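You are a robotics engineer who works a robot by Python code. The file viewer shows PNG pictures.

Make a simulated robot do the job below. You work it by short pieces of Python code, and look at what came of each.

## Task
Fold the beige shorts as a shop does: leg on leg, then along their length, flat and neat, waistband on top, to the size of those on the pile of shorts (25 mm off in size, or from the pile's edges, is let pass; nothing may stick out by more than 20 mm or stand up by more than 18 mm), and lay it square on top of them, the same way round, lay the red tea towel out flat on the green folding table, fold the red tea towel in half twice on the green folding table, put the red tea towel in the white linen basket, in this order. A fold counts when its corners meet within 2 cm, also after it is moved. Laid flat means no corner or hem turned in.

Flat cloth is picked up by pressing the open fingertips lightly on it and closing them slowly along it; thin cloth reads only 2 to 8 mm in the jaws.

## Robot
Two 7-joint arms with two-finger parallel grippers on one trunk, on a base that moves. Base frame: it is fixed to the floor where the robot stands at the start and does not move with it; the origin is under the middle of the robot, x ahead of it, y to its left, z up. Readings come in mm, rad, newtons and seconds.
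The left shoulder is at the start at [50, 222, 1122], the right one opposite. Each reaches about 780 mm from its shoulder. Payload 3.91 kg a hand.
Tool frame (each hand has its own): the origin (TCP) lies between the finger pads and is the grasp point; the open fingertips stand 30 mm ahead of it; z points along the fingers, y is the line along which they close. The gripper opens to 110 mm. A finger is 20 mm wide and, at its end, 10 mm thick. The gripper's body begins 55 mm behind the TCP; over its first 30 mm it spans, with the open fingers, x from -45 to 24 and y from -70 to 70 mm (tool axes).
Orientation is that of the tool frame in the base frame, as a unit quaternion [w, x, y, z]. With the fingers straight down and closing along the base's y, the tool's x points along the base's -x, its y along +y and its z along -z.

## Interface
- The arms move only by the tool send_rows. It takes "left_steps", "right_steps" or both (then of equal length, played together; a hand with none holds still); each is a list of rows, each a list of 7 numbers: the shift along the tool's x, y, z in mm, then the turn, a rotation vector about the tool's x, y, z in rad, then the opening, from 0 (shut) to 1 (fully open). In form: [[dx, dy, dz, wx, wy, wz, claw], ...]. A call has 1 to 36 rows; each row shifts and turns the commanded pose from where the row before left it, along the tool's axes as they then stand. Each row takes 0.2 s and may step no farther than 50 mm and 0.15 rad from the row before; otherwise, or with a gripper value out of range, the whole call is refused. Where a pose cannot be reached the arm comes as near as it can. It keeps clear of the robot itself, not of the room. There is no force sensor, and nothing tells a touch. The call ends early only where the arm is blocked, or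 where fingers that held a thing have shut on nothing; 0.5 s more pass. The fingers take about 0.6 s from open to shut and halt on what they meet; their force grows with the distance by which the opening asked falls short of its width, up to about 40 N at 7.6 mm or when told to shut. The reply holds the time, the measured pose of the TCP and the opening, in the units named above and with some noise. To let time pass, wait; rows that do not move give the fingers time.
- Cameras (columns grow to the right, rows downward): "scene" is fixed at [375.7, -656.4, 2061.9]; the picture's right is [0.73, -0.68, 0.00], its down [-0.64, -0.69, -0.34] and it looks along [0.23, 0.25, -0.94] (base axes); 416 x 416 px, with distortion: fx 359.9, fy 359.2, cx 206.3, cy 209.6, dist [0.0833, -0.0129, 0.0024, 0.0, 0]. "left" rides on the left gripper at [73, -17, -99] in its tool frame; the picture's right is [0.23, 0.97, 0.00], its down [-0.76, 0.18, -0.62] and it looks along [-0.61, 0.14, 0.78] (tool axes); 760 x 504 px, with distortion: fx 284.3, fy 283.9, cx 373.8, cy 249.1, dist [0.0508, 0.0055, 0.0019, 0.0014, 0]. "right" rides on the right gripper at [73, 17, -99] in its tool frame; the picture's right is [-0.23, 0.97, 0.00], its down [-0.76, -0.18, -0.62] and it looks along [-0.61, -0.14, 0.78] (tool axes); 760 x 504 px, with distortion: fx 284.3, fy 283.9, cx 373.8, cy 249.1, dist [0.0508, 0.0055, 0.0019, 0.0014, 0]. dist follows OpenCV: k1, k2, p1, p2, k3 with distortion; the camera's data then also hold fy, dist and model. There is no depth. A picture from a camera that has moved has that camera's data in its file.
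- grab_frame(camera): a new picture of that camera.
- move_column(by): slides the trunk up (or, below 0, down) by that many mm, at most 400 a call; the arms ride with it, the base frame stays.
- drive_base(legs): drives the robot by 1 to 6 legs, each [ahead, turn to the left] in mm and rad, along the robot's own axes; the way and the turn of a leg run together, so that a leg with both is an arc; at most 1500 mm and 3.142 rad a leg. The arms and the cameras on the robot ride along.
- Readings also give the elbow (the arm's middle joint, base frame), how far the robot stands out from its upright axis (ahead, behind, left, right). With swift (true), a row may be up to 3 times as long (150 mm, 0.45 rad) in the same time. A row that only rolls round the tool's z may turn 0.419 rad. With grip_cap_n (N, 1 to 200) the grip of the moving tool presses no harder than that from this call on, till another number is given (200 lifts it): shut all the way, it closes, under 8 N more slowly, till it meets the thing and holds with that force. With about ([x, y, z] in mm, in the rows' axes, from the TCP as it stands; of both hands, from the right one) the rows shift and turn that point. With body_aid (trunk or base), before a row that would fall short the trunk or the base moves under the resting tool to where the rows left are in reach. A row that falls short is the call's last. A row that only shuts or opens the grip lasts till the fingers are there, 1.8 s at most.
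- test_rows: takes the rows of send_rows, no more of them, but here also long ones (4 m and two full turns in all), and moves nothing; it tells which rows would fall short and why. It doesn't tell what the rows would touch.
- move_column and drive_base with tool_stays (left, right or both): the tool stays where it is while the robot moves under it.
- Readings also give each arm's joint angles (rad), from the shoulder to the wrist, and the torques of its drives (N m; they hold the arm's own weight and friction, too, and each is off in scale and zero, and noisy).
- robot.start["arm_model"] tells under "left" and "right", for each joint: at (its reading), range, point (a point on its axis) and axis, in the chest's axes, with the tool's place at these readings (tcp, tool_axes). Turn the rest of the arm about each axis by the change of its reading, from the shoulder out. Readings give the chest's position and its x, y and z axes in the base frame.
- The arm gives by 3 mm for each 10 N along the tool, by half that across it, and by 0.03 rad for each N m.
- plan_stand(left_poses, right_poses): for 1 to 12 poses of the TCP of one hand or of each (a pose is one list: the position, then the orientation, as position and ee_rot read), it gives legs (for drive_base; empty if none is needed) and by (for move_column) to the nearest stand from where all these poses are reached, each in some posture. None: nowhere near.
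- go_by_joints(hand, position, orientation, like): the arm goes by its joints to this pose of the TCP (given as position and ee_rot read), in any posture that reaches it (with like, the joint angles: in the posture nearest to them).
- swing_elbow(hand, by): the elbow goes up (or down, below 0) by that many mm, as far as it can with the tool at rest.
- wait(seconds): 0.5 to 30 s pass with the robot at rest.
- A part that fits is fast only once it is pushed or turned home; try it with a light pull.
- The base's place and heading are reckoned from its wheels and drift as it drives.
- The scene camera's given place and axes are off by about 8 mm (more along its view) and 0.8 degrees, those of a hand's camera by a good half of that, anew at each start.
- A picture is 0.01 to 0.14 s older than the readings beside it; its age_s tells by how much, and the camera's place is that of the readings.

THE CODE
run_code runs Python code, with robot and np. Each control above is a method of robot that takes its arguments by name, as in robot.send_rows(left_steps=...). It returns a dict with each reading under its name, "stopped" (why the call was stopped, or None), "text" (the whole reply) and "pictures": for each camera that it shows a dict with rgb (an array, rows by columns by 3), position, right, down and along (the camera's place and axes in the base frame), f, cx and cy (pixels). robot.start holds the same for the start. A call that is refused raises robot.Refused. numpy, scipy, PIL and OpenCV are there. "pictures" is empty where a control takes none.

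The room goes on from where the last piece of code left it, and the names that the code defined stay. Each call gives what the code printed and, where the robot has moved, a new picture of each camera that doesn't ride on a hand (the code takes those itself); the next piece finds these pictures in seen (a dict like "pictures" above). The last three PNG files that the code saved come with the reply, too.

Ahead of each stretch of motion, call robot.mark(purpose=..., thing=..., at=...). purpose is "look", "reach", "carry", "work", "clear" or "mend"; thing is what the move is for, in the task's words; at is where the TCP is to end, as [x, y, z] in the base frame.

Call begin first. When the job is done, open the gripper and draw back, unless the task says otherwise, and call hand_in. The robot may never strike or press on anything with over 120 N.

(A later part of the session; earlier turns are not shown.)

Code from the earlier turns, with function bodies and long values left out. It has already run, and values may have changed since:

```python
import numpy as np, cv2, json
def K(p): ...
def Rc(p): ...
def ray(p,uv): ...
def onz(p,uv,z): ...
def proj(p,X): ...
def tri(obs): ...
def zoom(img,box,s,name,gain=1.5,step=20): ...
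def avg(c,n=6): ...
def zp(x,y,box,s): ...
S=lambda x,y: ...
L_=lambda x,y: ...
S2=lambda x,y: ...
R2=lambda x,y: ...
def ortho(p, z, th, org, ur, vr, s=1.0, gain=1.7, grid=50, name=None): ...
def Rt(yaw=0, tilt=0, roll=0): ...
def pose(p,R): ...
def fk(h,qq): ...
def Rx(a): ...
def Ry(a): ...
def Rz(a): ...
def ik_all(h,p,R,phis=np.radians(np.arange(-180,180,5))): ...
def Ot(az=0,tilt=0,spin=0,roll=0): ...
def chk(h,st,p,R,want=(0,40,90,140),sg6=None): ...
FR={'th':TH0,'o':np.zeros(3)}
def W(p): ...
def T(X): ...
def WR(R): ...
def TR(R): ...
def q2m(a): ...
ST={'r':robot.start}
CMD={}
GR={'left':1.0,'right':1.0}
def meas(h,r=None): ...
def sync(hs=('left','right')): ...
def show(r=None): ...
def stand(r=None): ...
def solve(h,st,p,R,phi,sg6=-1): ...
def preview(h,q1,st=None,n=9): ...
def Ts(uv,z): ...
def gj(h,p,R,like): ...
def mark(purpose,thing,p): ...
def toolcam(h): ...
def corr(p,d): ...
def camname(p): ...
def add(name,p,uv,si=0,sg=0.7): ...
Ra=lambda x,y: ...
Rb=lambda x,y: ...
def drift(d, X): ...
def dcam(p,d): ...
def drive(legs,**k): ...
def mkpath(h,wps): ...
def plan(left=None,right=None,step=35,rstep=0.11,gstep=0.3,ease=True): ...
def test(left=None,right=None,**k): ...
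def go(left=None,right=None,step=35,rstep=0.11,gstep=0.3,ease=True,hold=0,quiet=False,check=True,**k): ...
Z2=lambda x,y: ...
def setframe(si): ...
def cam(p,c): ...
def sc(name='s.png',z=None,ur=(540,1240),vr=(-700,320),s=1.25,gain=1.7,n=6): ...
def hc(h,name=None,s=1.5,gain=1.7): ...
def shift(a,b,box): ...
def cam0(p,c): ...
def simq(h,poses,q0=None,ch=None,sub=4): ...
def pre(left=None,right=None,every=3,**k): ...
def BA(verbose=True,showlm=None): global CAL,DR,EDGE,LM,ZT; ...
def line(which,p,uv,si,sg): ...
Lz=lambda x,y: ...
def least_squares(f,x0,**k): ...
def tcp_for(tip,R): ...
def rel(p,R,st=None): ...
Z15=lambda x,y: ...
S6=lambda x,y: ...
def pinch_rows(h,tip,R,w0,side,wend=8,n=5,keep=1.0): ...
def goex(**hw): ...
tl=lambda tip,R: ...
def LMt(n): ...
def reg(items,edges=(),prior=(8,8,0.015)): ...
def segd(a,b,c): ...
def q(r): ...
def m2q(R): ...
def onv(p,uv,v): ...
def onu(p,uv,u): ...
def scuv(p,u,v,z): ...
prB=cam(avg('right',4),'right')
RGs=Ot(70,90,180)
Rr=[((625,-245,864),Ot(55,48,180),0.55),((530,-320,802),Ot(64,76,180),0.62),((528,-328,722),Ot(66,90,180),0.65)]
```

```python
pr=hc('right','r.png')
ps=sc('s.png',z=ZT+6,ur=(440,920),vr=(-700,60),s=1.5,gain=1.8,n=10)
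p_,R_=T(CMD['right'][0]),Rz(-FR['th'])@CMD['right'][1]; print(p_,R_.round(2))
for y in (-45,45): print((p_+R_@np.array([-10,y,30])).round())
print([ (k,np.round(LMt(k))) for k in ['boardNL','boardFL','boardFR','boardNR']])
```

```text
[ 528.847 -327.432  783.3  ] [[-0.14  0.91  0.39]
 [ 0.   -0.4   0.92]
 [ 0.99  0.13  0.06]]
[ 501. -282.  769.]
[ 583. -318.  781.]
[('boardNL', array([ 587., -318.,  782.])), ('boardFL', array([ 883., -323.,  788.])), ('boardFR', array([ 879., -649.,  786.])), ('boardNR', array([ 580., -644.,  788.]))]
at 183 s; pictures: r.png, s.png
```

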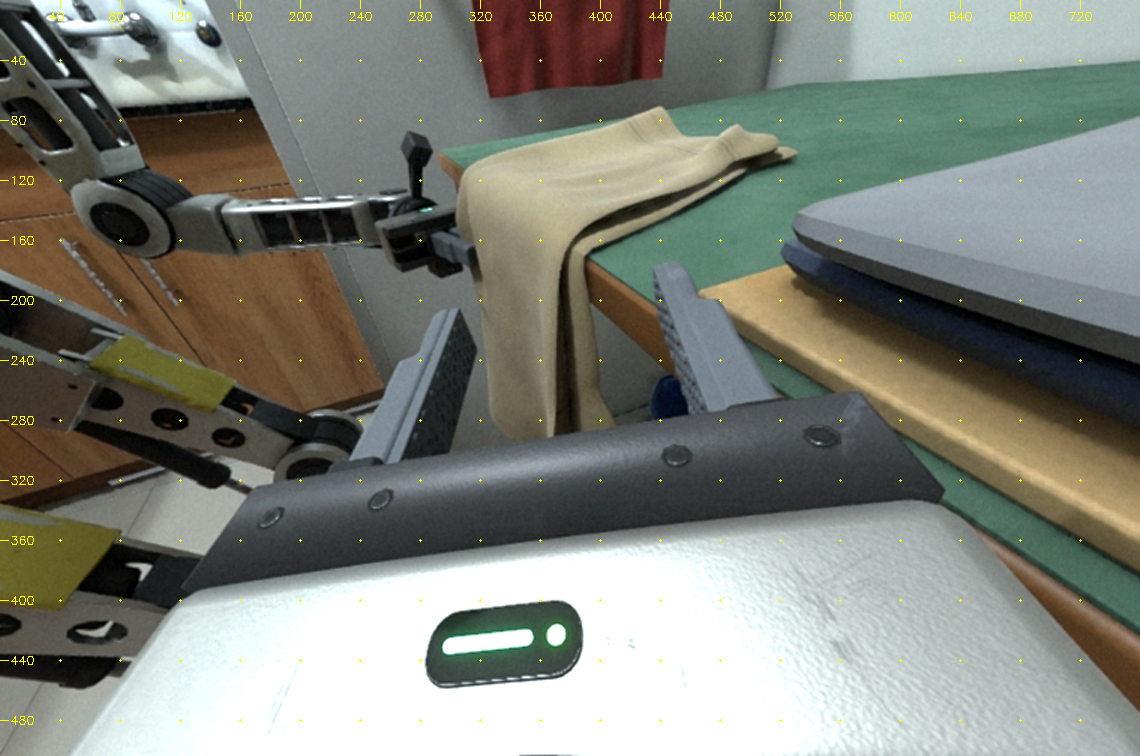

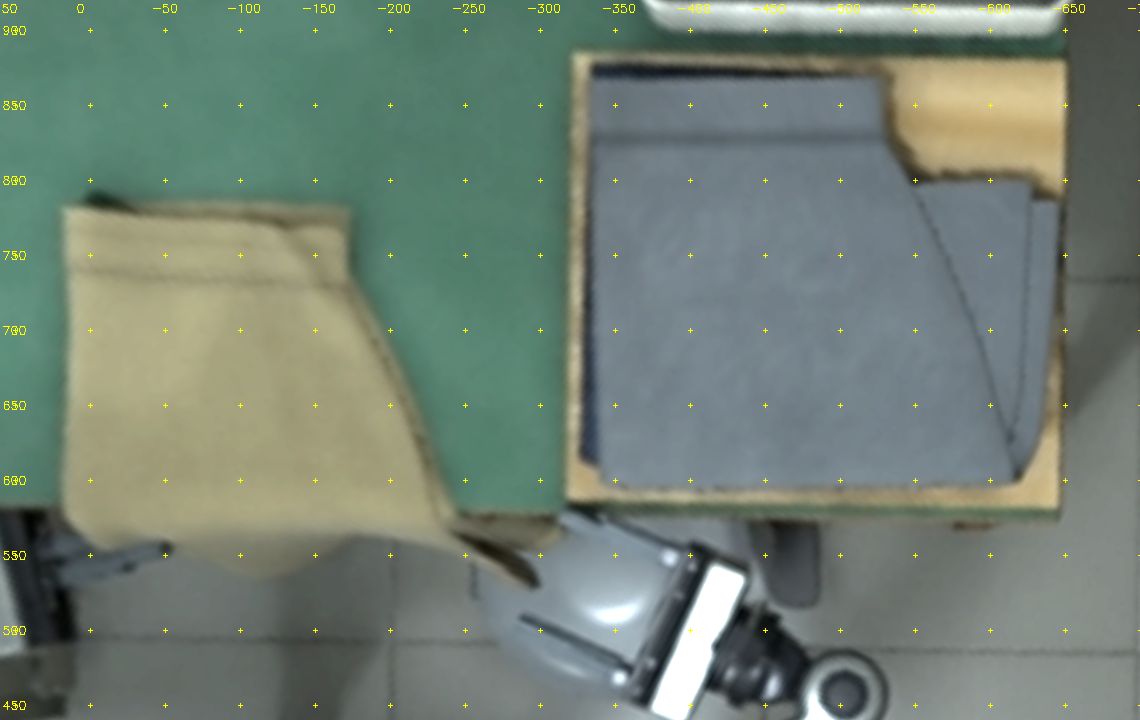

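```python
prC=pr
Rr=[((511,-325,786),Ot(66,86,180),0.62),((511,-322,745),Ot(66,90,180),0.62),((520,-315,720),Ot(67,90,180),0.62)]
mark('mend','beige shorts',(520,-315,720))
go(None,Rr,rstep=0.1,step=25)
pr=hc('right','r.png')
zoom(prC,(300,100,480,300),5,'r0.png',1.7,10)
```

```text
6 rows
t 184.9 base [119.  58.] -10.2 chest z 1053.5
left [557.    3.9 718.4] err [-0.  -0.1  0.4] 0.1 w 5.7 elb [233. 269. 756.] q [ 0.01  0.02 -0.11  1.5   1.63 -1.02  1.5 ]
right [ 520.7 -317.3  716.6] err [ 0.7 -2.3 -3.4] 2.2 w 67.9 elb [ 229. -328.  821.] q [ 0.42  0.48  0.11  0.74  1.88 -1.76  1.3 ]
at 185 s; pictures: scene, r.png, r0.png
```

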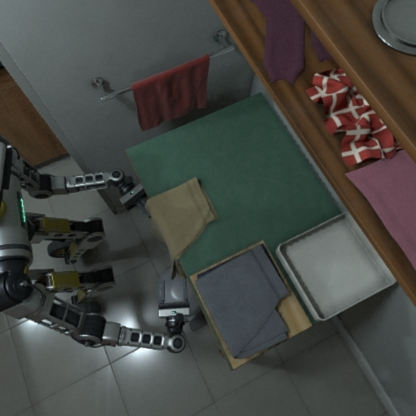

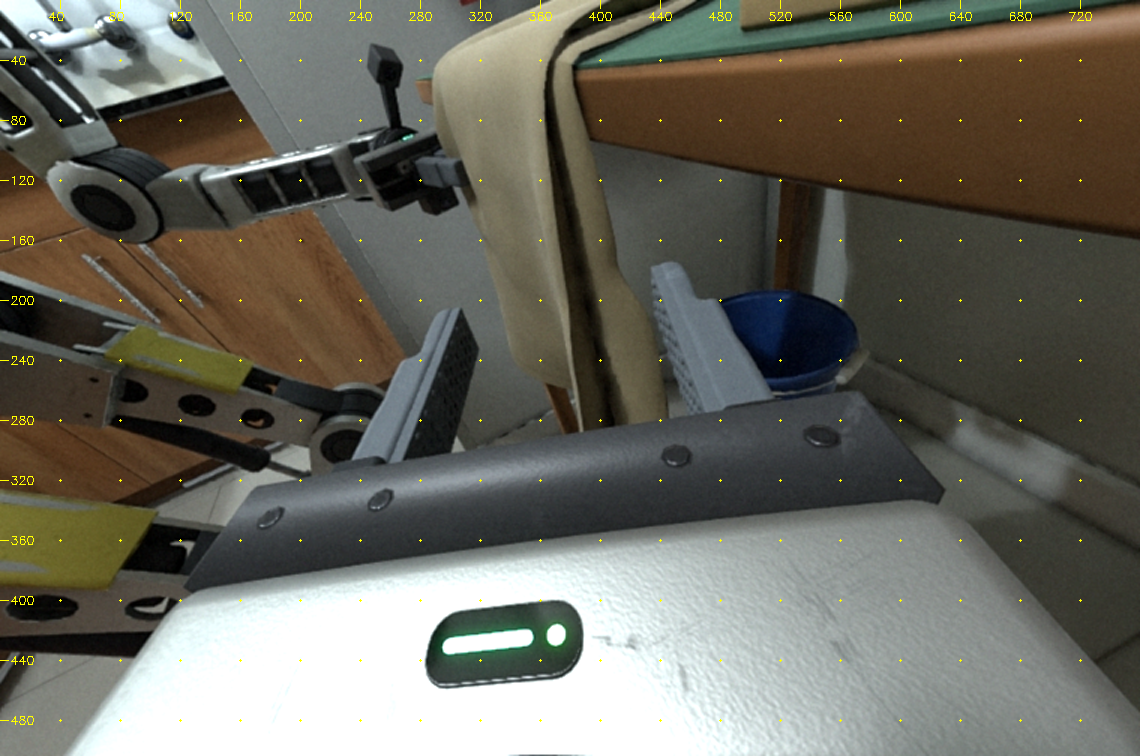

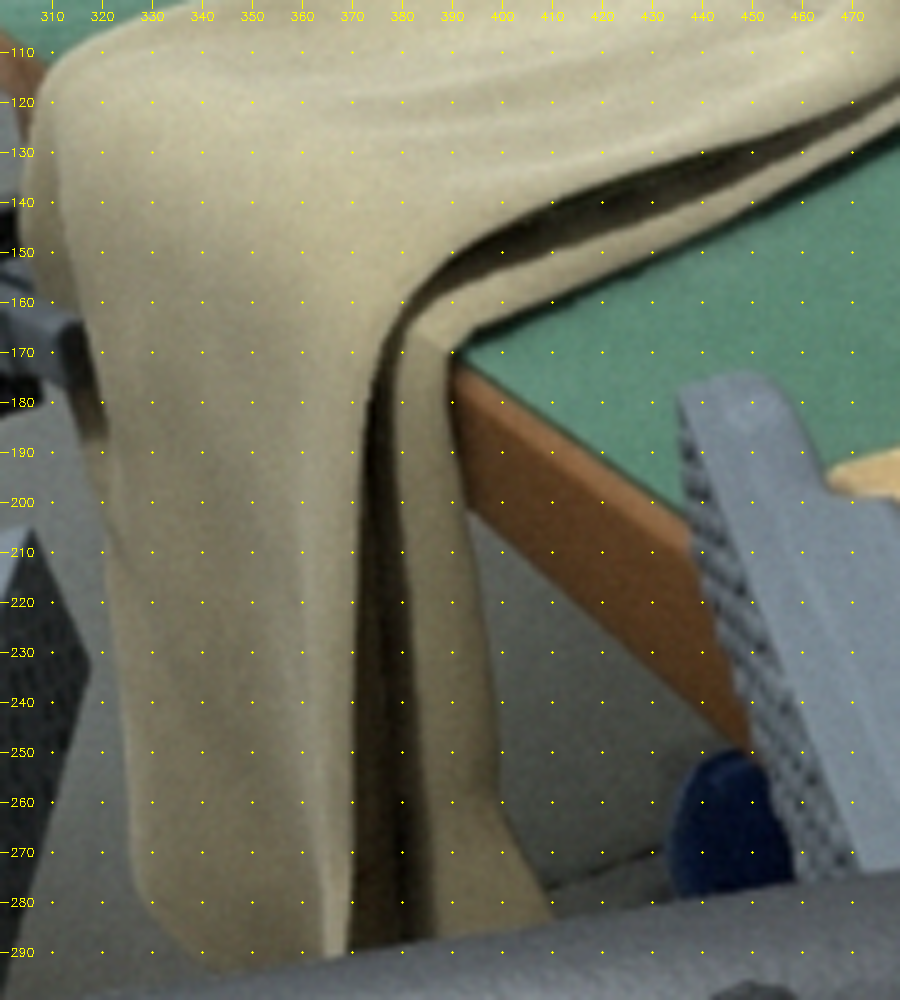

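```python
r=robot.grab_frame(camera='right'); print([k for k in r.keys()])
try: show(r)
except Exception as e: print(e)
pr=cam(avg('right',4),'right'); print(pr['position'],prC['position'])
zoom(pr,(320,20,480,290),4,'r.png',1.9,10)
print('low notch',tri([(prC,(399,259)),(pr,(411,177))]))
for nm,uv in [('top seam',(371,130)),('top seam',(376,160)),('top',(379,190)),('low',(403,130)),('low',(409,160)),('low',(411,177)),('low',(437,215))]:
    print(nm,[onv(pr,uv,v).round().tolist() for v in (-245,-260,-275)])
ps=sc('s.png',z=715,ur=(480,640),vr=(-360,-160),s=4.5,gain=2,n=12)
```

```text
['stopped', 'text', 'taken', 'pictures']
'robot x, y, heading'
[ 498.116 -422.208  795.245] [ 494.191 -432.919  857.052]
low notch (array([ 578.567, -248.376,  699.948]), [0.0, 0.0])
top seam [[559.0, -245.0, 740.0], [554.0, -260.0, 745.0], [549.0, -275.0, 749.0]]
top seam [[557.0, -245.0, 721.0], [552.0, -260.0, 727.0], [547.0, -275.0, 733.0]]
top [[554.0, -245.0, 699.0], [549.0, -260.0, 708.0], [544.0, -275.0, 716.0]]
low [[581.0, -245.0, 732.0], [574.0, -260.0, 737.0], [567.0, -275.0, 743.0]]
low [[581.0, -245.0, 711.0], [574.0, -260.0, 718.0], [567.0, -275.0, 725.0]]
low [[580.0, -245.0, 698.0], [573.0, -260.0, 706.0], [566.0, -275.0, 715.0]]
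low [[597.0, -245.0, 655.0], [588.0, -260.0, 667.0], [580.0, -275.0, 679.0]]
at 185 s; pictures: r.png, s.png
```

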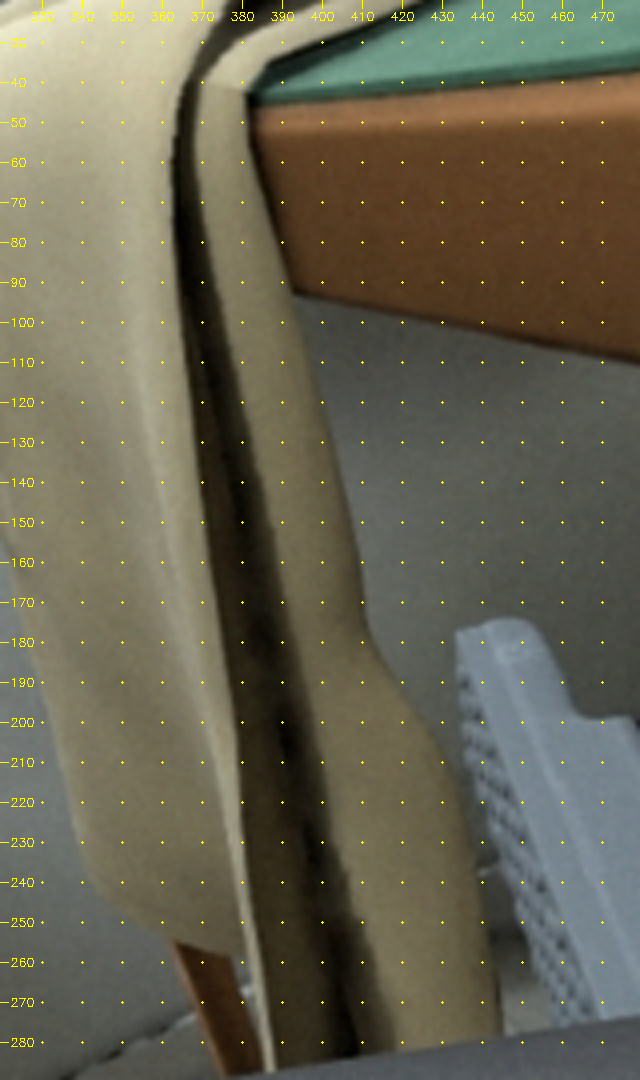

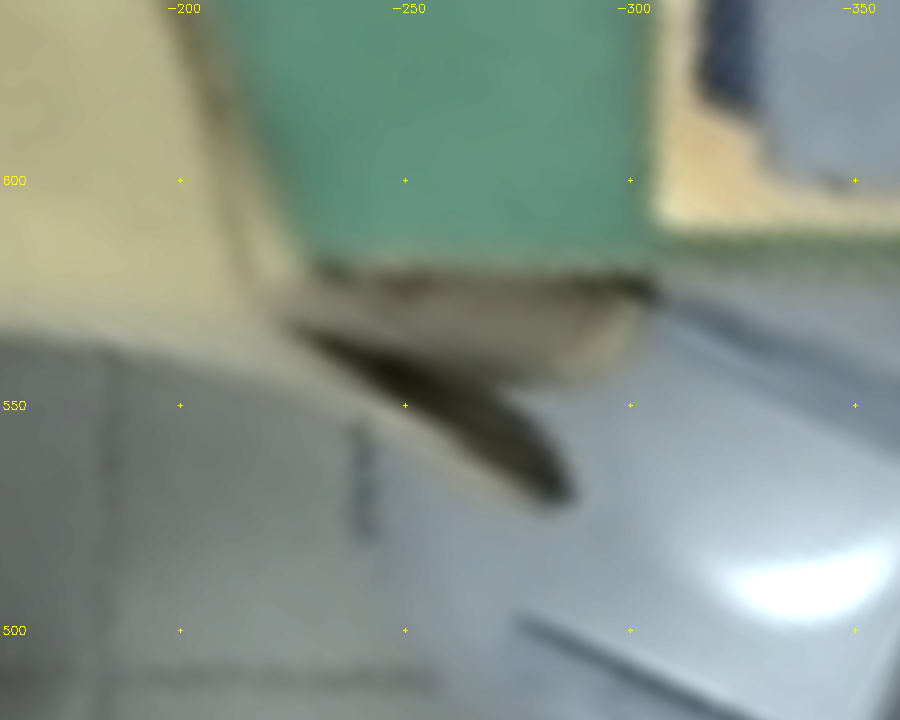

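```python
RGs=Ot(69,90,180)
Rr=[((553,-296,719),Ot(66,90,180),0.6),((565,-265,719),Ot(68,90,180),0.58),((566,-240,719),RGs,0.56)]
mark('reach','beige shorts',(566,-240,719))
go(None,Rr,rstep=0.1,step=20,hold=1)
pr=hc('right','r.png')
ps=sc('s.png',z=720,ur=(440,700),vr=(-400,120),s=2.1,gain=1.8,n=8)
```

```text
7 rows
t 186.4 base [119.  58.] -10.2 chest z 1053.5
left [557.    3.8 718.3] err [-0.  -0.2  0.3] 0.1 w 5.7 elb [233. 269. 756.] q [ 0.01  0.02 -0.1   1.5   1.63 -1.02  1.5 ]
right [ 568.4 -242.8  713.5] err [ 2.4 -2.8 -5.5] 2.5 w 61.9 elb [ 256. -293.  814.] q [ 0.48  0.33  0.04  0.78  1.81 -1.64  1.33]
at 186 s; pictures: scene, r.png, s.png
```

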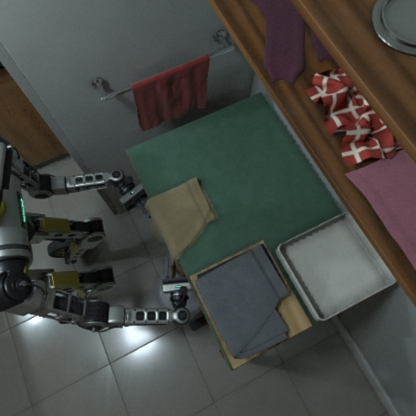

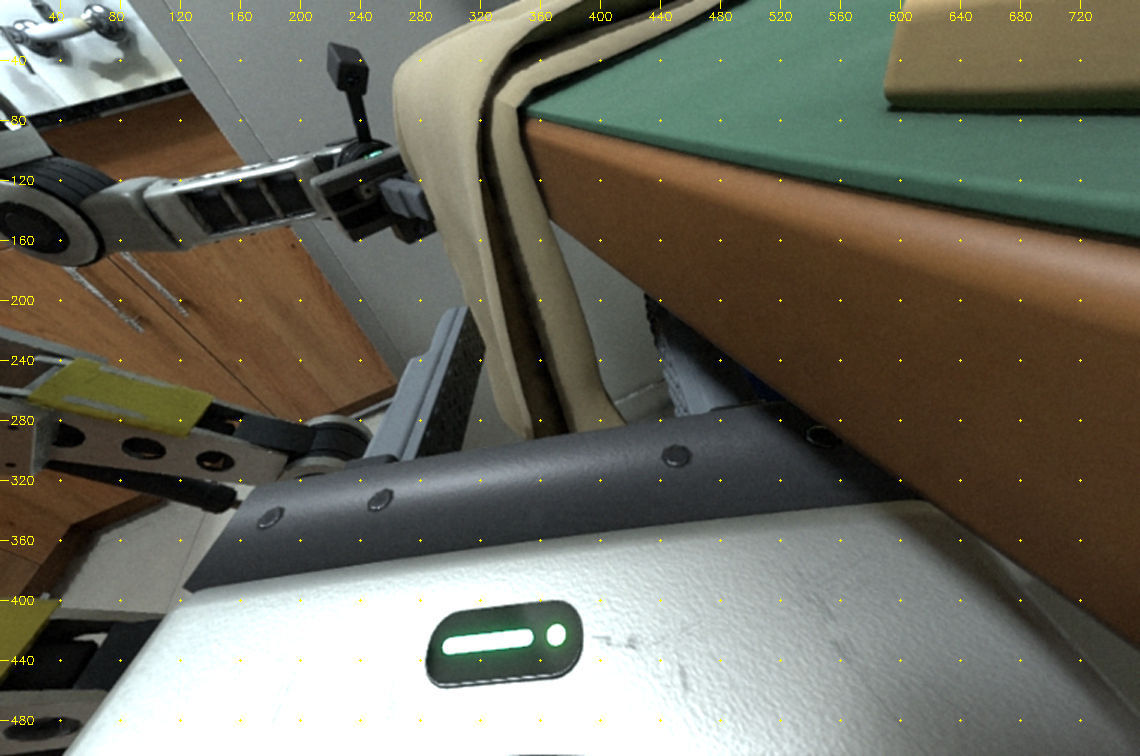

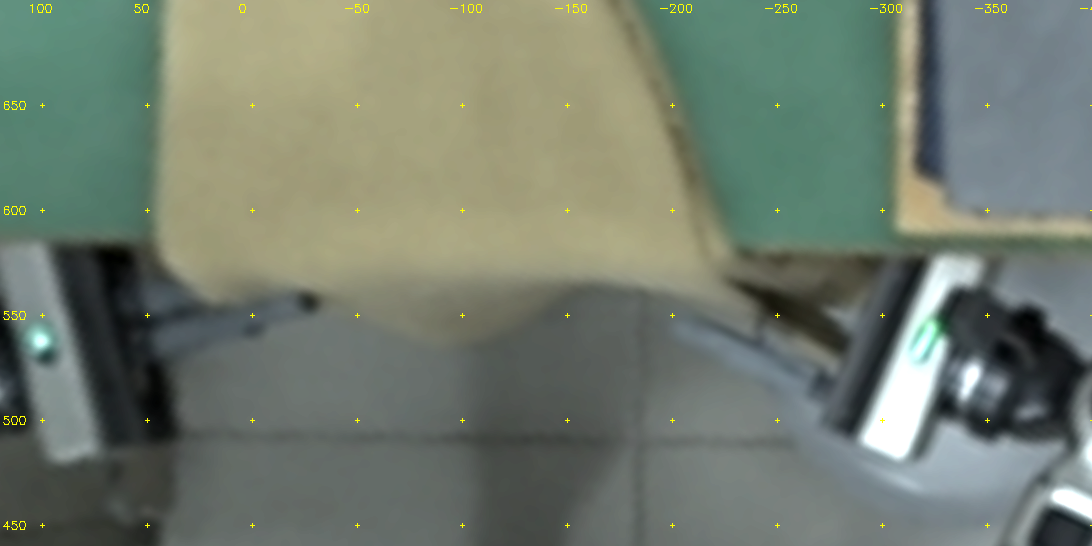

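```python
sync(['right']); print(T(CMD['right'][0]).round(1), (Rz(-FR['th'])@CMD['right'][1]).round(3), GR)
prD=cam(avg('right',4),'right'); zoom(prD,(260,40,480,300),4,'r.png',1.9,10)
print('notch',tri([(prD,(402,262)),(prC,(399,259))]))
# top seam: curve in prC (x as function of y), matched by epipolar distance
cC=np.array([(385,154),(378,163),(374,178),(372,200),(371,230),(370,260),(369,290)],float)
cCd=np.array([np.interp(np.linspace(0,6,121),range(7),cC[:,k]) for k in (0,1)]).T
for uv in [(319,110),(321,150),(327,190),(338,225),(347,260)]:
    best=min(((np.sum(np.abs(tri([(prD,uv),(prC,c)])[1])),tri([(prD,uv),(prC,c)])[0]) for c in cCd),key=lambda x:x[0]); print(uv,best[1].round(),round(best[0],2))
```

```text
[ 568.4 -242.8  713.5] [[ 0.037  0.928  0.371]
 [ 0.016 -0.372  0.928]
 [ 0.999 -0.028 -0.029]] {'left': 0.0, 'right': 0.56}
notch (array([ 576.138, -254.883,  704.52 ]), [0.8, 0.8])
(319, 110) [ 567. -235.  770.] 0.2
(321, 150) [ 562. -242.  760.] 0.4
(327, 190) [ 558. -246.  746.] 0.2
(338, 225) [ 557. -242.  727.] 0.4
(347, 260) [ 555. -240.  706.] 0.2
at 186 s; pictures: r.png
```

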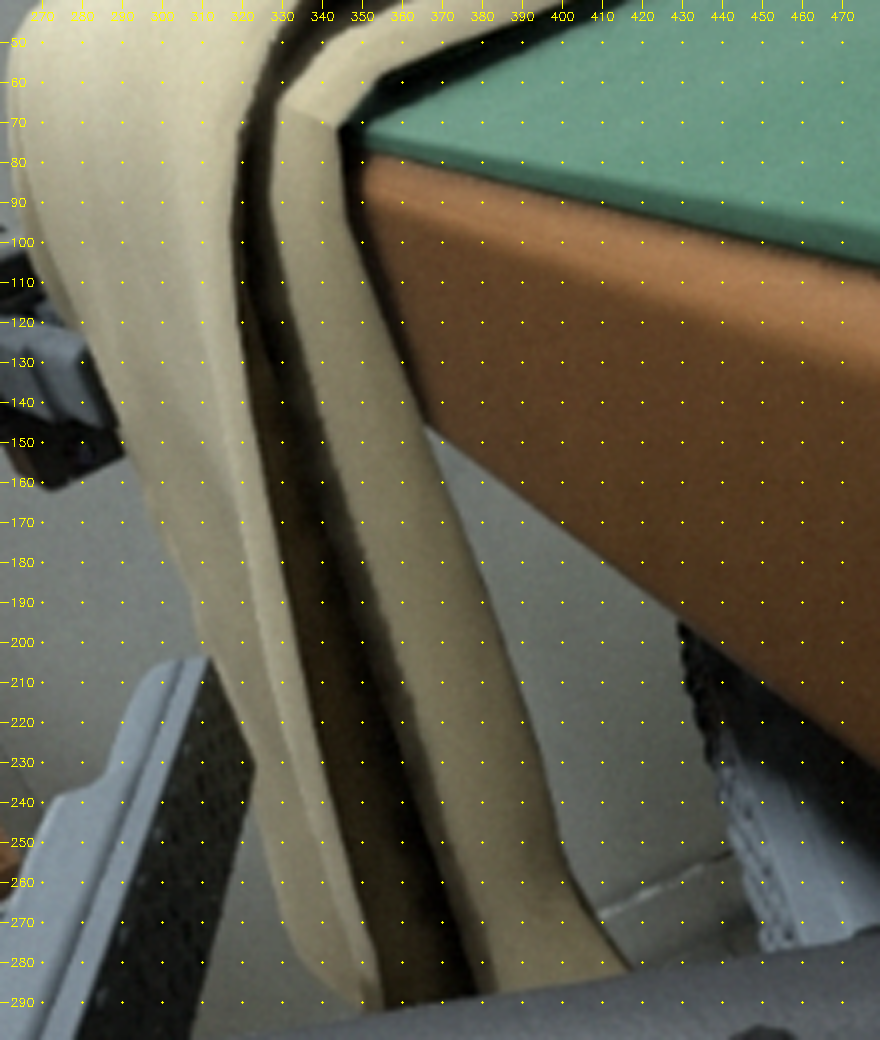

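```python
mark('reach','beige shorts',(567,-242,716))
go(None,[((567,-242,716),RGs,0.4),((567,-242,716),RGs,0.0)],gstep=0.15,hold=2)
pr=hc('right','r.png'); pl=hc('left','l.png')
ps=sc('s.png',z=720,ur=(440,840),vr=(-400,120),s=2.1,gain=1.8,n=8)
```

```text
7 rows
t 189.1 base [119.  58.] -10.2 chest z 1053.5
left [557.    3.9 718.3] err [-0.  -0.1  0.3] 0.1 w 5.7 elb [233. 269. 756.] q [ 0.01  0.02 -0.1   1.5   1.63 -1.02  1.5 ]
right [ 567.  -241.6  716.1] err [0.  0.4 0.1] 0.2 w 3.9 elb [ 260. -293.  816.] q [ 0.5   0.33  0.05  0.74  1.82 -1.67  1.28]
at 190 s; pictures: scene, r.png, l.png, s.png
```

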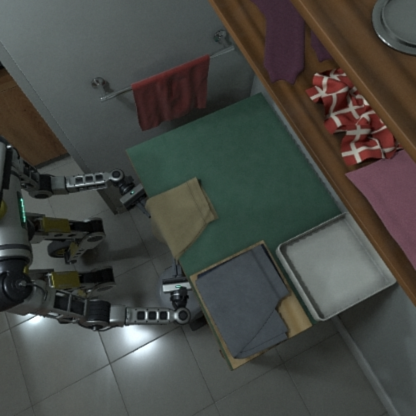

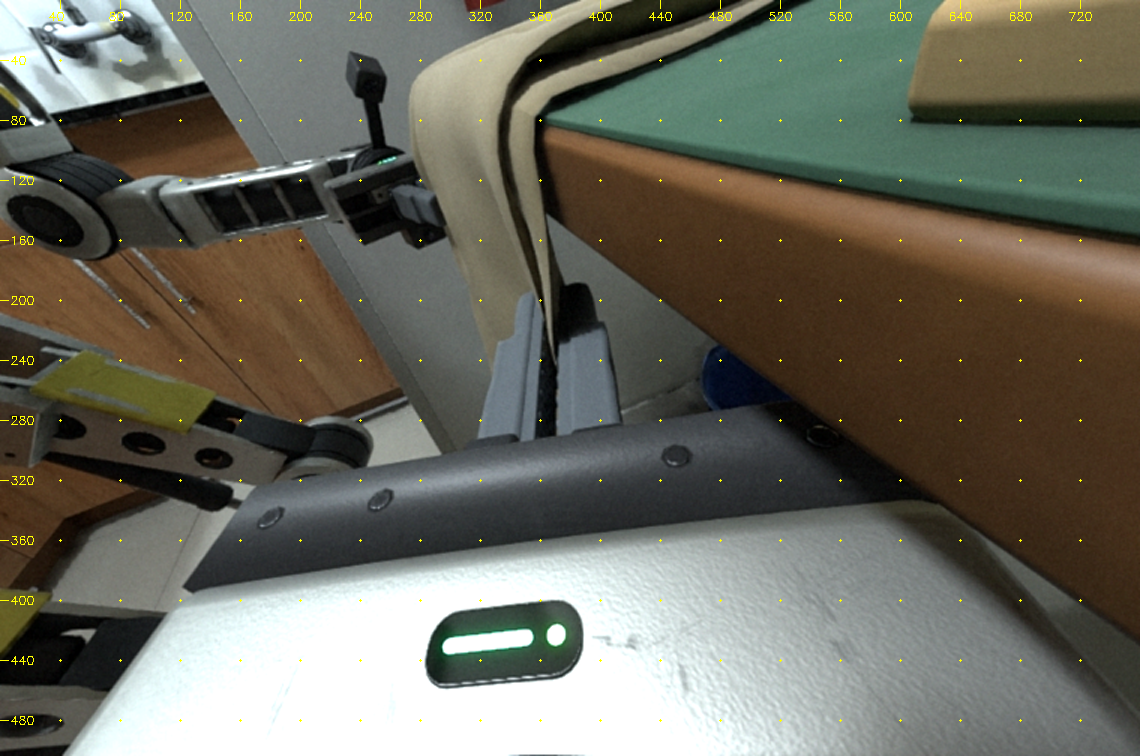

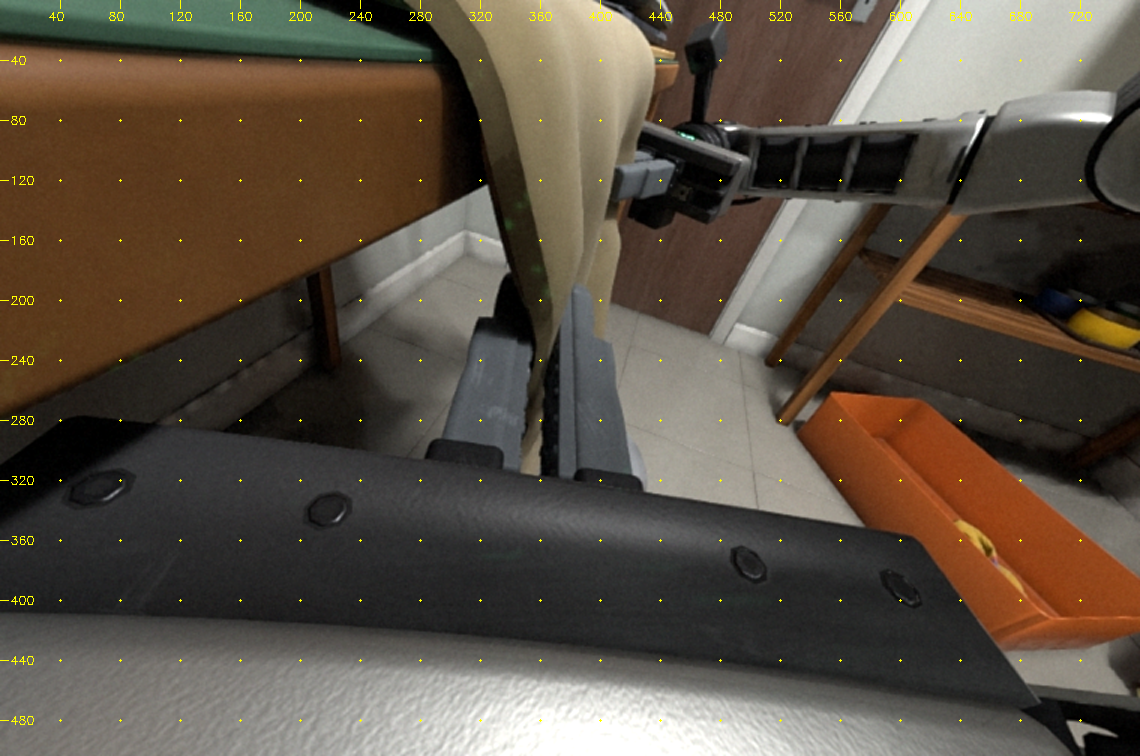

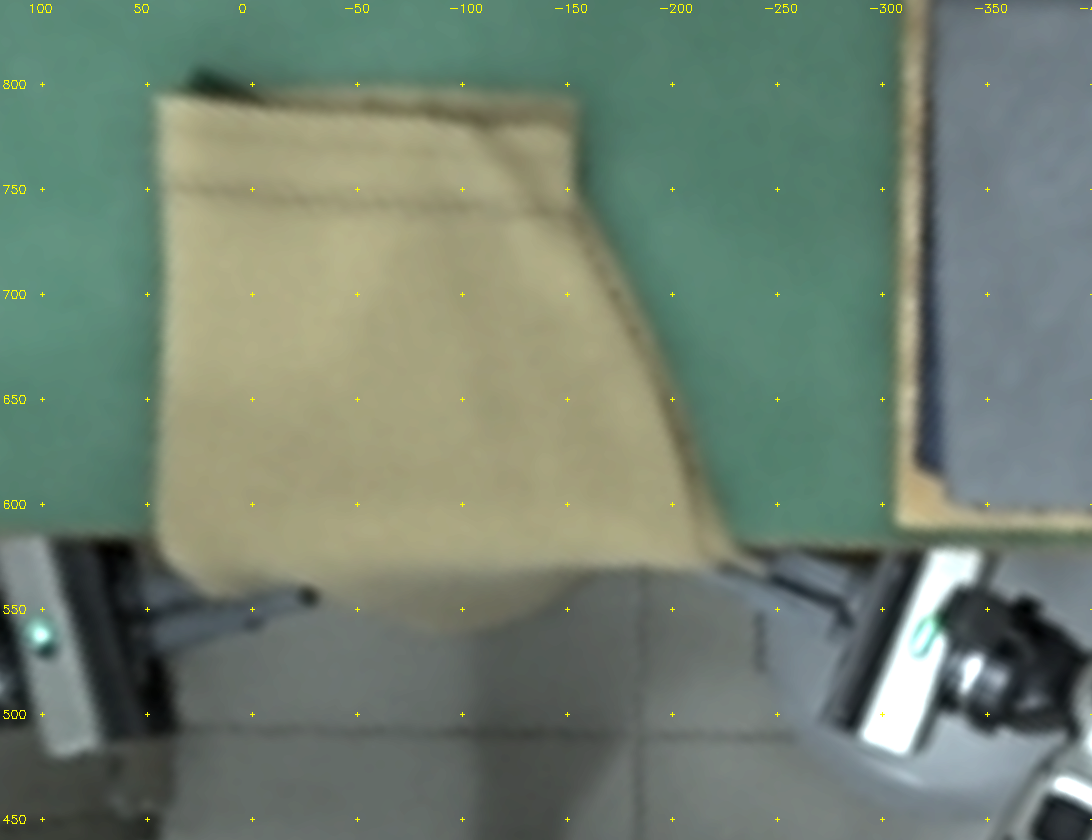

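```python
def bar(cu,cv,z,psi,aL=-76,aR=76,a=95.0,dz=0,spin=0):
    n=Rz(np.radians(psi))@np.array([0,1.,0]); c=np.array([cu,cv,z],float)
    RL,RR=Ot(psi+aL,90,180+spin),Ot(psi+aR,90,180-spin)
    return (c+a*n-30*RL[:,2]+[0,0,dz],RL,0.0),(c-a*n-30*RR[:,2]-[0,0,dz],RR,0.0)
def bars(L_): 
    x=[bar(*w) if not isinstance(w,dict) else bar(**w) for w in L_]; return [i[0] for i in x],[i[1] for i in x]
def corners(p,R):
    pts=[(x,y,z) for x in (-45,24) for y in (-70,70) for z in (-55,-100)]+[(x,y,30) for x in (-10,10) for y in (-15,15)]
    return np.array([p+R@np.array(k,float) for k in pts])
L,Rr=bars([(540,-119,718,3,-78,66,94.7),(512,-119,735,2,-77,68,94.7),(506,-119,800,0,-76,72,95),(518,-119,930,-3,-76,76,95.5),(540,-119,1030,-5,-76,76,96),(556,-119,1100,-6,-76,76,96)])
out,poses=plan(L,Rr,step=30)
for h in poses:
    for i,(p,R,g) in enumerate(poses[h][:9]):
        C=corners(T(p),Rz(-FR['th'])@R); print(h[0],i,T(p).round(),'max u',C[:,0].max().round(),'z',C[:,2].min().round(),C[:,2].max().round())
pre(L,Rr,every=3,step=30)
```

```text
l 0 [542.   4. 718.] max u 595.0 z 673.0 742.0
l 1 [515.   5. 721.] max u 569.0 z 676.0 745.0
l 2 [500.   5. 741.] max u 554.0 z 696.0 765.0
l 3 [499.   5. 770.] max u 553.0 z 725.0 794.0
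l 4 [499.   5. 801.] max u 553.0 z 756.0 825.0
l 5 [500.   5. 830.] max u 556.0 z 785.0 854.0
l 6 [504.   5. 859.] max u 560.0 z 814.0 883.0
l 7 [509.   6. 888.] max u 566.0 z 843.0 912.0
l 8 [515.   6. 917.] max u 573.0 z 872.0 941.0
r 0 [ 550. -242.  717.] max u 596.0 z 672.0 741.0
r 1 [ 521. -242.  722.] max u 567.0 z 677.0 746.0
r 2 [ 503. -242.  741.] max u 551.0 z 696.0 765.0
r 3 [ 498. -242.  770.] max u 547.0 z 725.0 794.0
r 4 [ 497. -243.  801.] max u 546.0 z 756.0 825.0
r 5 [ 497. -243.  830.] max u 547.0 z 785.0 854.0
r 6 [ 499. -243.  859.] max u 549.0 z 814.0 883.0
r 7 [ 501. -243.  888.] max u 551.0 z 843.0 912.0
r 8 [ 503. -243.  917.] max u 554.0 z 872.0 941.0
l 0 tcp [542.   4. 718.] wr [493. 188. 718.] elb [219. 271. 755.] [-0.04  0.02 -0.11  1.55  1.63 -1.01  1.5 ] 0
l 3 tcp [499.   5. 770.] wr [452. 189. 770.] elb [180. 287. 757.] [-0.18  0.05 -0.15  1.87  1.52 -0.98  1.71] 0
l 6 tcp [504.   5. 859.] wr [462. 191. 859.] elb [213. 293. 756.] [-0.08  0.1  -0.17  2.1   1.37 -1.02  2.09] 0
l 9 tcp [521.   6. 946.] wr [485. 193. 946.] elb [281. 285. 764.] [ 0.16  0.11 -0.15  2.19  1.29 -1.13  2.43] 0
l 12 tcp [ 544.    6. 1031.] wr [ 514.  194. 1031.] elb [363. 271. 797.] [ 0.46  0.11 -0.13  2.15  1.29 -1.24  2.68] 0
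l 15 tcp [ 562.    6. 1100.] wr [ 535.  194. 1100.] elb [422. 259. 843.] [ 0.71  0.11 -0.11  2.06  1.3  -1.31  2.83] 0
r 0 tcp [ 550. -242.  717.] wr [ 482. -419.  717.] elb [ 239. -292.  805.] [ 0.41  0.34  0.07  0.86  1.84 -1.66  1.33] 0
r 3 tcp [ 498. -242.  770.] wr [ 437. -422.  770.] elb [ 177. -297.  789.] [ 0.19  0.4   0.15  1.31  1.92 -1.67  1.57] 0
r 6 tcp [ 499. -243.  859.] wr [ 441. -424.  859.] elb [ 182. -314.  798.] [ 0.22  0.45  0.19  1.54  1.99 -1.64  1.85] 0
r 9 tcp [ 506. -243.  946.] wr [ 450. -425.  946.] elb [ 208. -333.  817.] [ 0.35  0.5   0.19  1.67  2.04 -1.59  2.09] 0
r 12 tcp [ 522. -243. 1031.] wr [ 460. -423. 1031.] elb [ 246. -353.  850.] [ 0.55  0.55  0.16  1.69  2.04 -1.53  2.31] 0
r 15 tcp [ 536. -243. 1100.] wr [ 471. -421. 1100.] elb [ 282. -365.  889.] [ 0.77  0.58  0.09  1.65  2.03 -1.5   2.45] 0
16 rows: every row is in reach
at 190 s; pictures: scene
```

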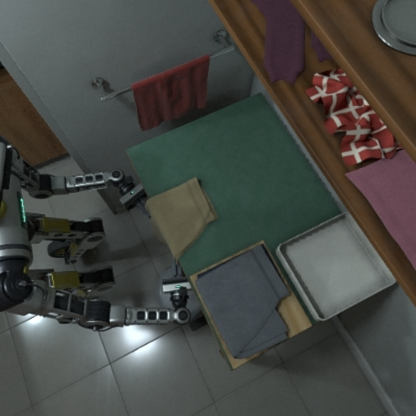

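```python
L,Rr=bars([(540,-119,718,3,-78,66,94.7),(512,-119,733,2,-77,68,94.7),(508,-119,800,0,-76,72,95),(528,-119,920,-3,-76,76,95.5),(560,-119,1020,-5,-76,76,96)])
mark('carry','beige shorts',(560,-119,1090))
go(L,Rr,step=24,quiet=True); show()
hc('right','r0.png')
ST['r']=robot.move_column(by=70); sync(); show()
pr=hc('right','r.png'); pl=hc('left','l.png')
```

```text
t 193.5 base [119.  58.] -10.2 chest z 1055.3
left [ 564.     6.1 1020.3] err [ 0.4 -0.2  0.3] 0.1 w 5.7 elb [366. 277. 801.] q [ 0.47  0.13 -0.13  2.07  1.33 -1.2   2.61]
right [ 541.7 -244.1 1019. ] err [-0.2 -1.1 -1. ] 0.4 w 3.9 elb [ 251. -355.  856.] q [ 0.58  0.56  0.09  1.61  2.05 -1.51  2.24]
t 196.3 base [119.  58.] -10.2 chest z 1125.3
left [ 564.1    6.  1089.5] err [0. 0. 0.] 0.0 w 5.7 elb [365. 274. 870.] q [ 0.46  0.13 -0.13  2.07  1.32 -1.21  2.6 ]
right [ 542.1 -244.3 1088.4] err [0. 0. 0.] 0.0 w 3.9 elb [ 253. -351.  925.] q [ 0.58  0.55  0.1   1.61  2.04 -1.52  2.24]
at 197 s; pictures: scene, r0.png, r.png, l.png
```

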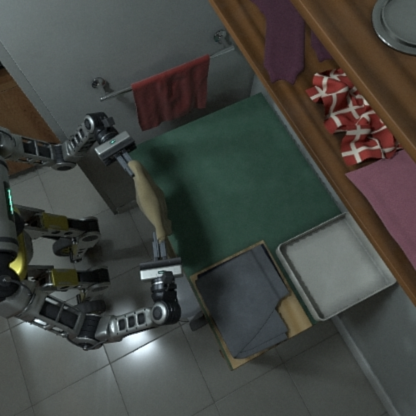

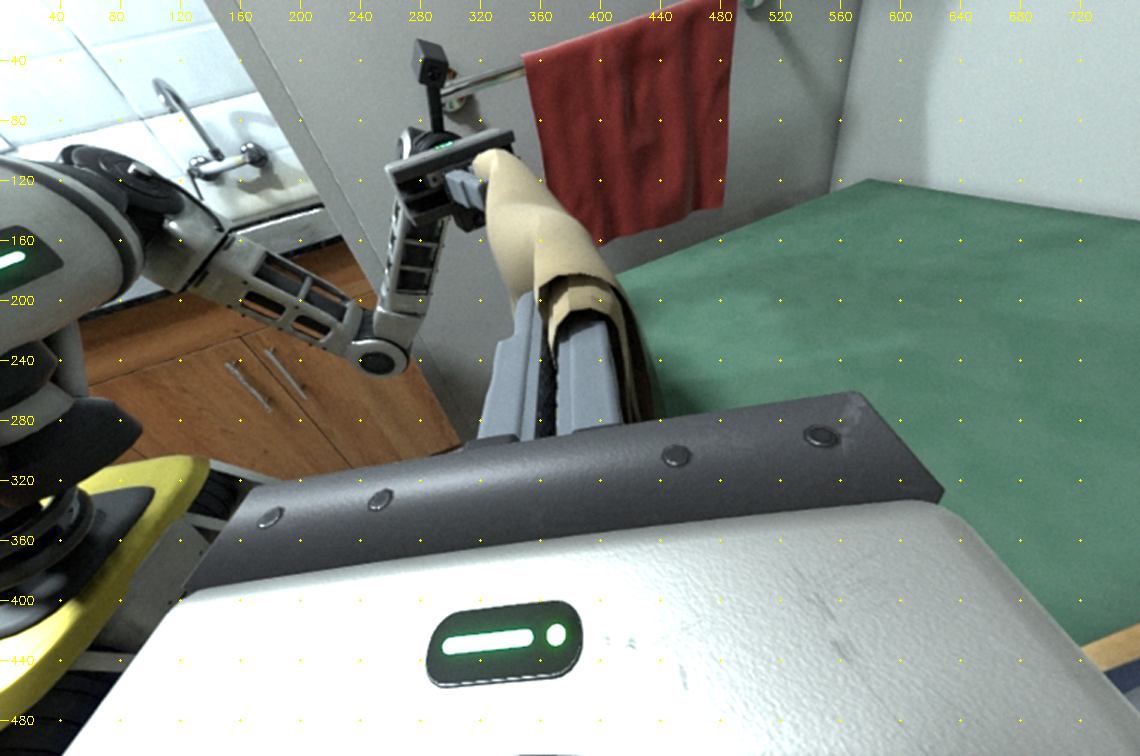

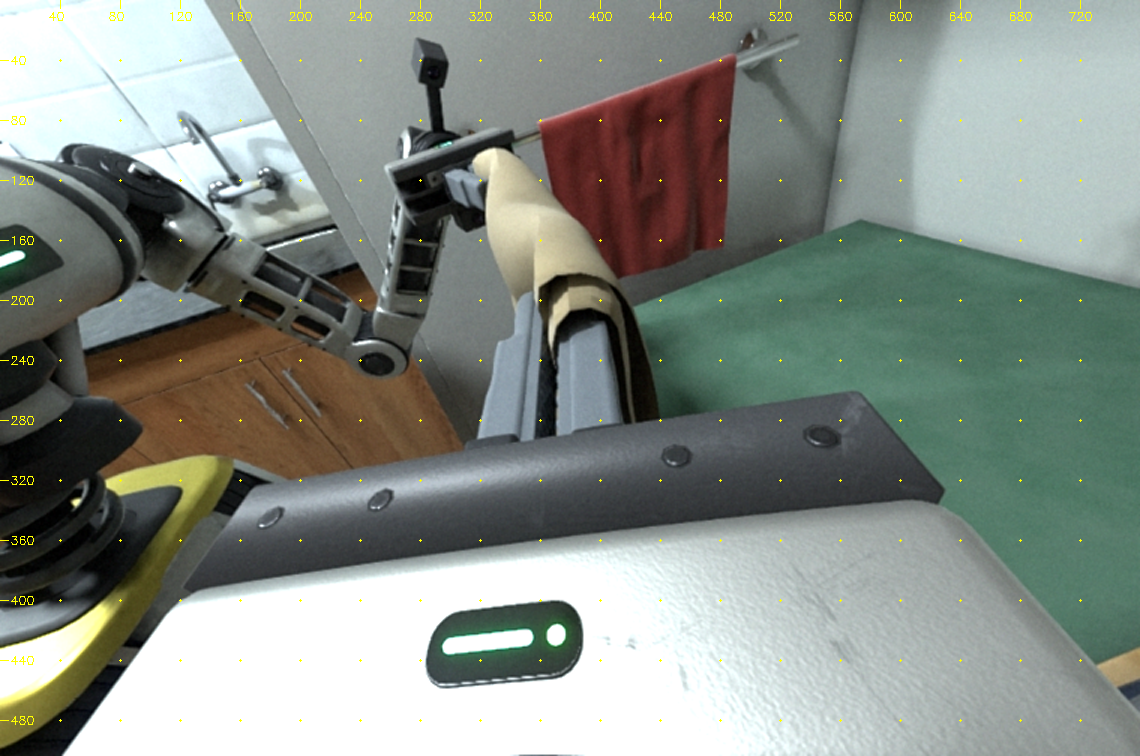

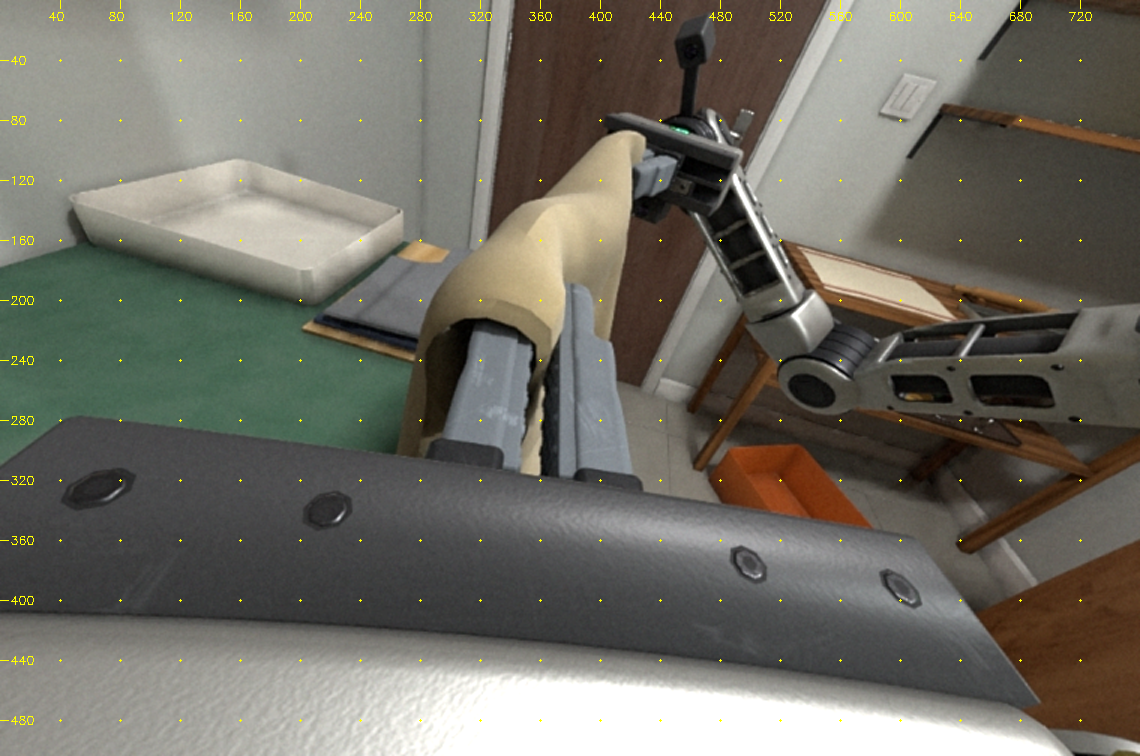

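```python
p=avg('scene',12); zoom(p,(100,125,220,285),7,'s.png',2.0,10); ps=cam(p,'scene')
for z in (1090,1000,900,850):
    print(z,[scuv(ps,u,v,z).round().tolist() for u,v in [(564,10),(590,10),(542,-250),(580,-180)]])
zoom(pl,(240,60,480,320),4,'l.png',1.9,20); zoom(pr,(280,70,480,300),4.5,'r.png',1.9,20)
print('sag',tri([(pl,(372,133)),(pr,(360,137))]))
```

```text
1090 [[129.0, 165.0], [137.0, 162.0], [159.0, 243.0], [161.0, 216.0]]
1000 [[134.0, 178.0], [142.0, 175.0], [163.0, 251.0], [164.0, 226.0]]
900 [[140.0, 190.0], [147.0, 187.0], [166.0, 258.0], [167.0, 234.0]]
850 [[142.0, 195.0], [149.0, 192.0], [167.0, 261.0], [169.0, 238.0]]
sag (array([ 578.771, -110.034, 1096.07 ]), [0.0, 0.0])
at 197 s; pictures: s.png, l.png, r.png
```

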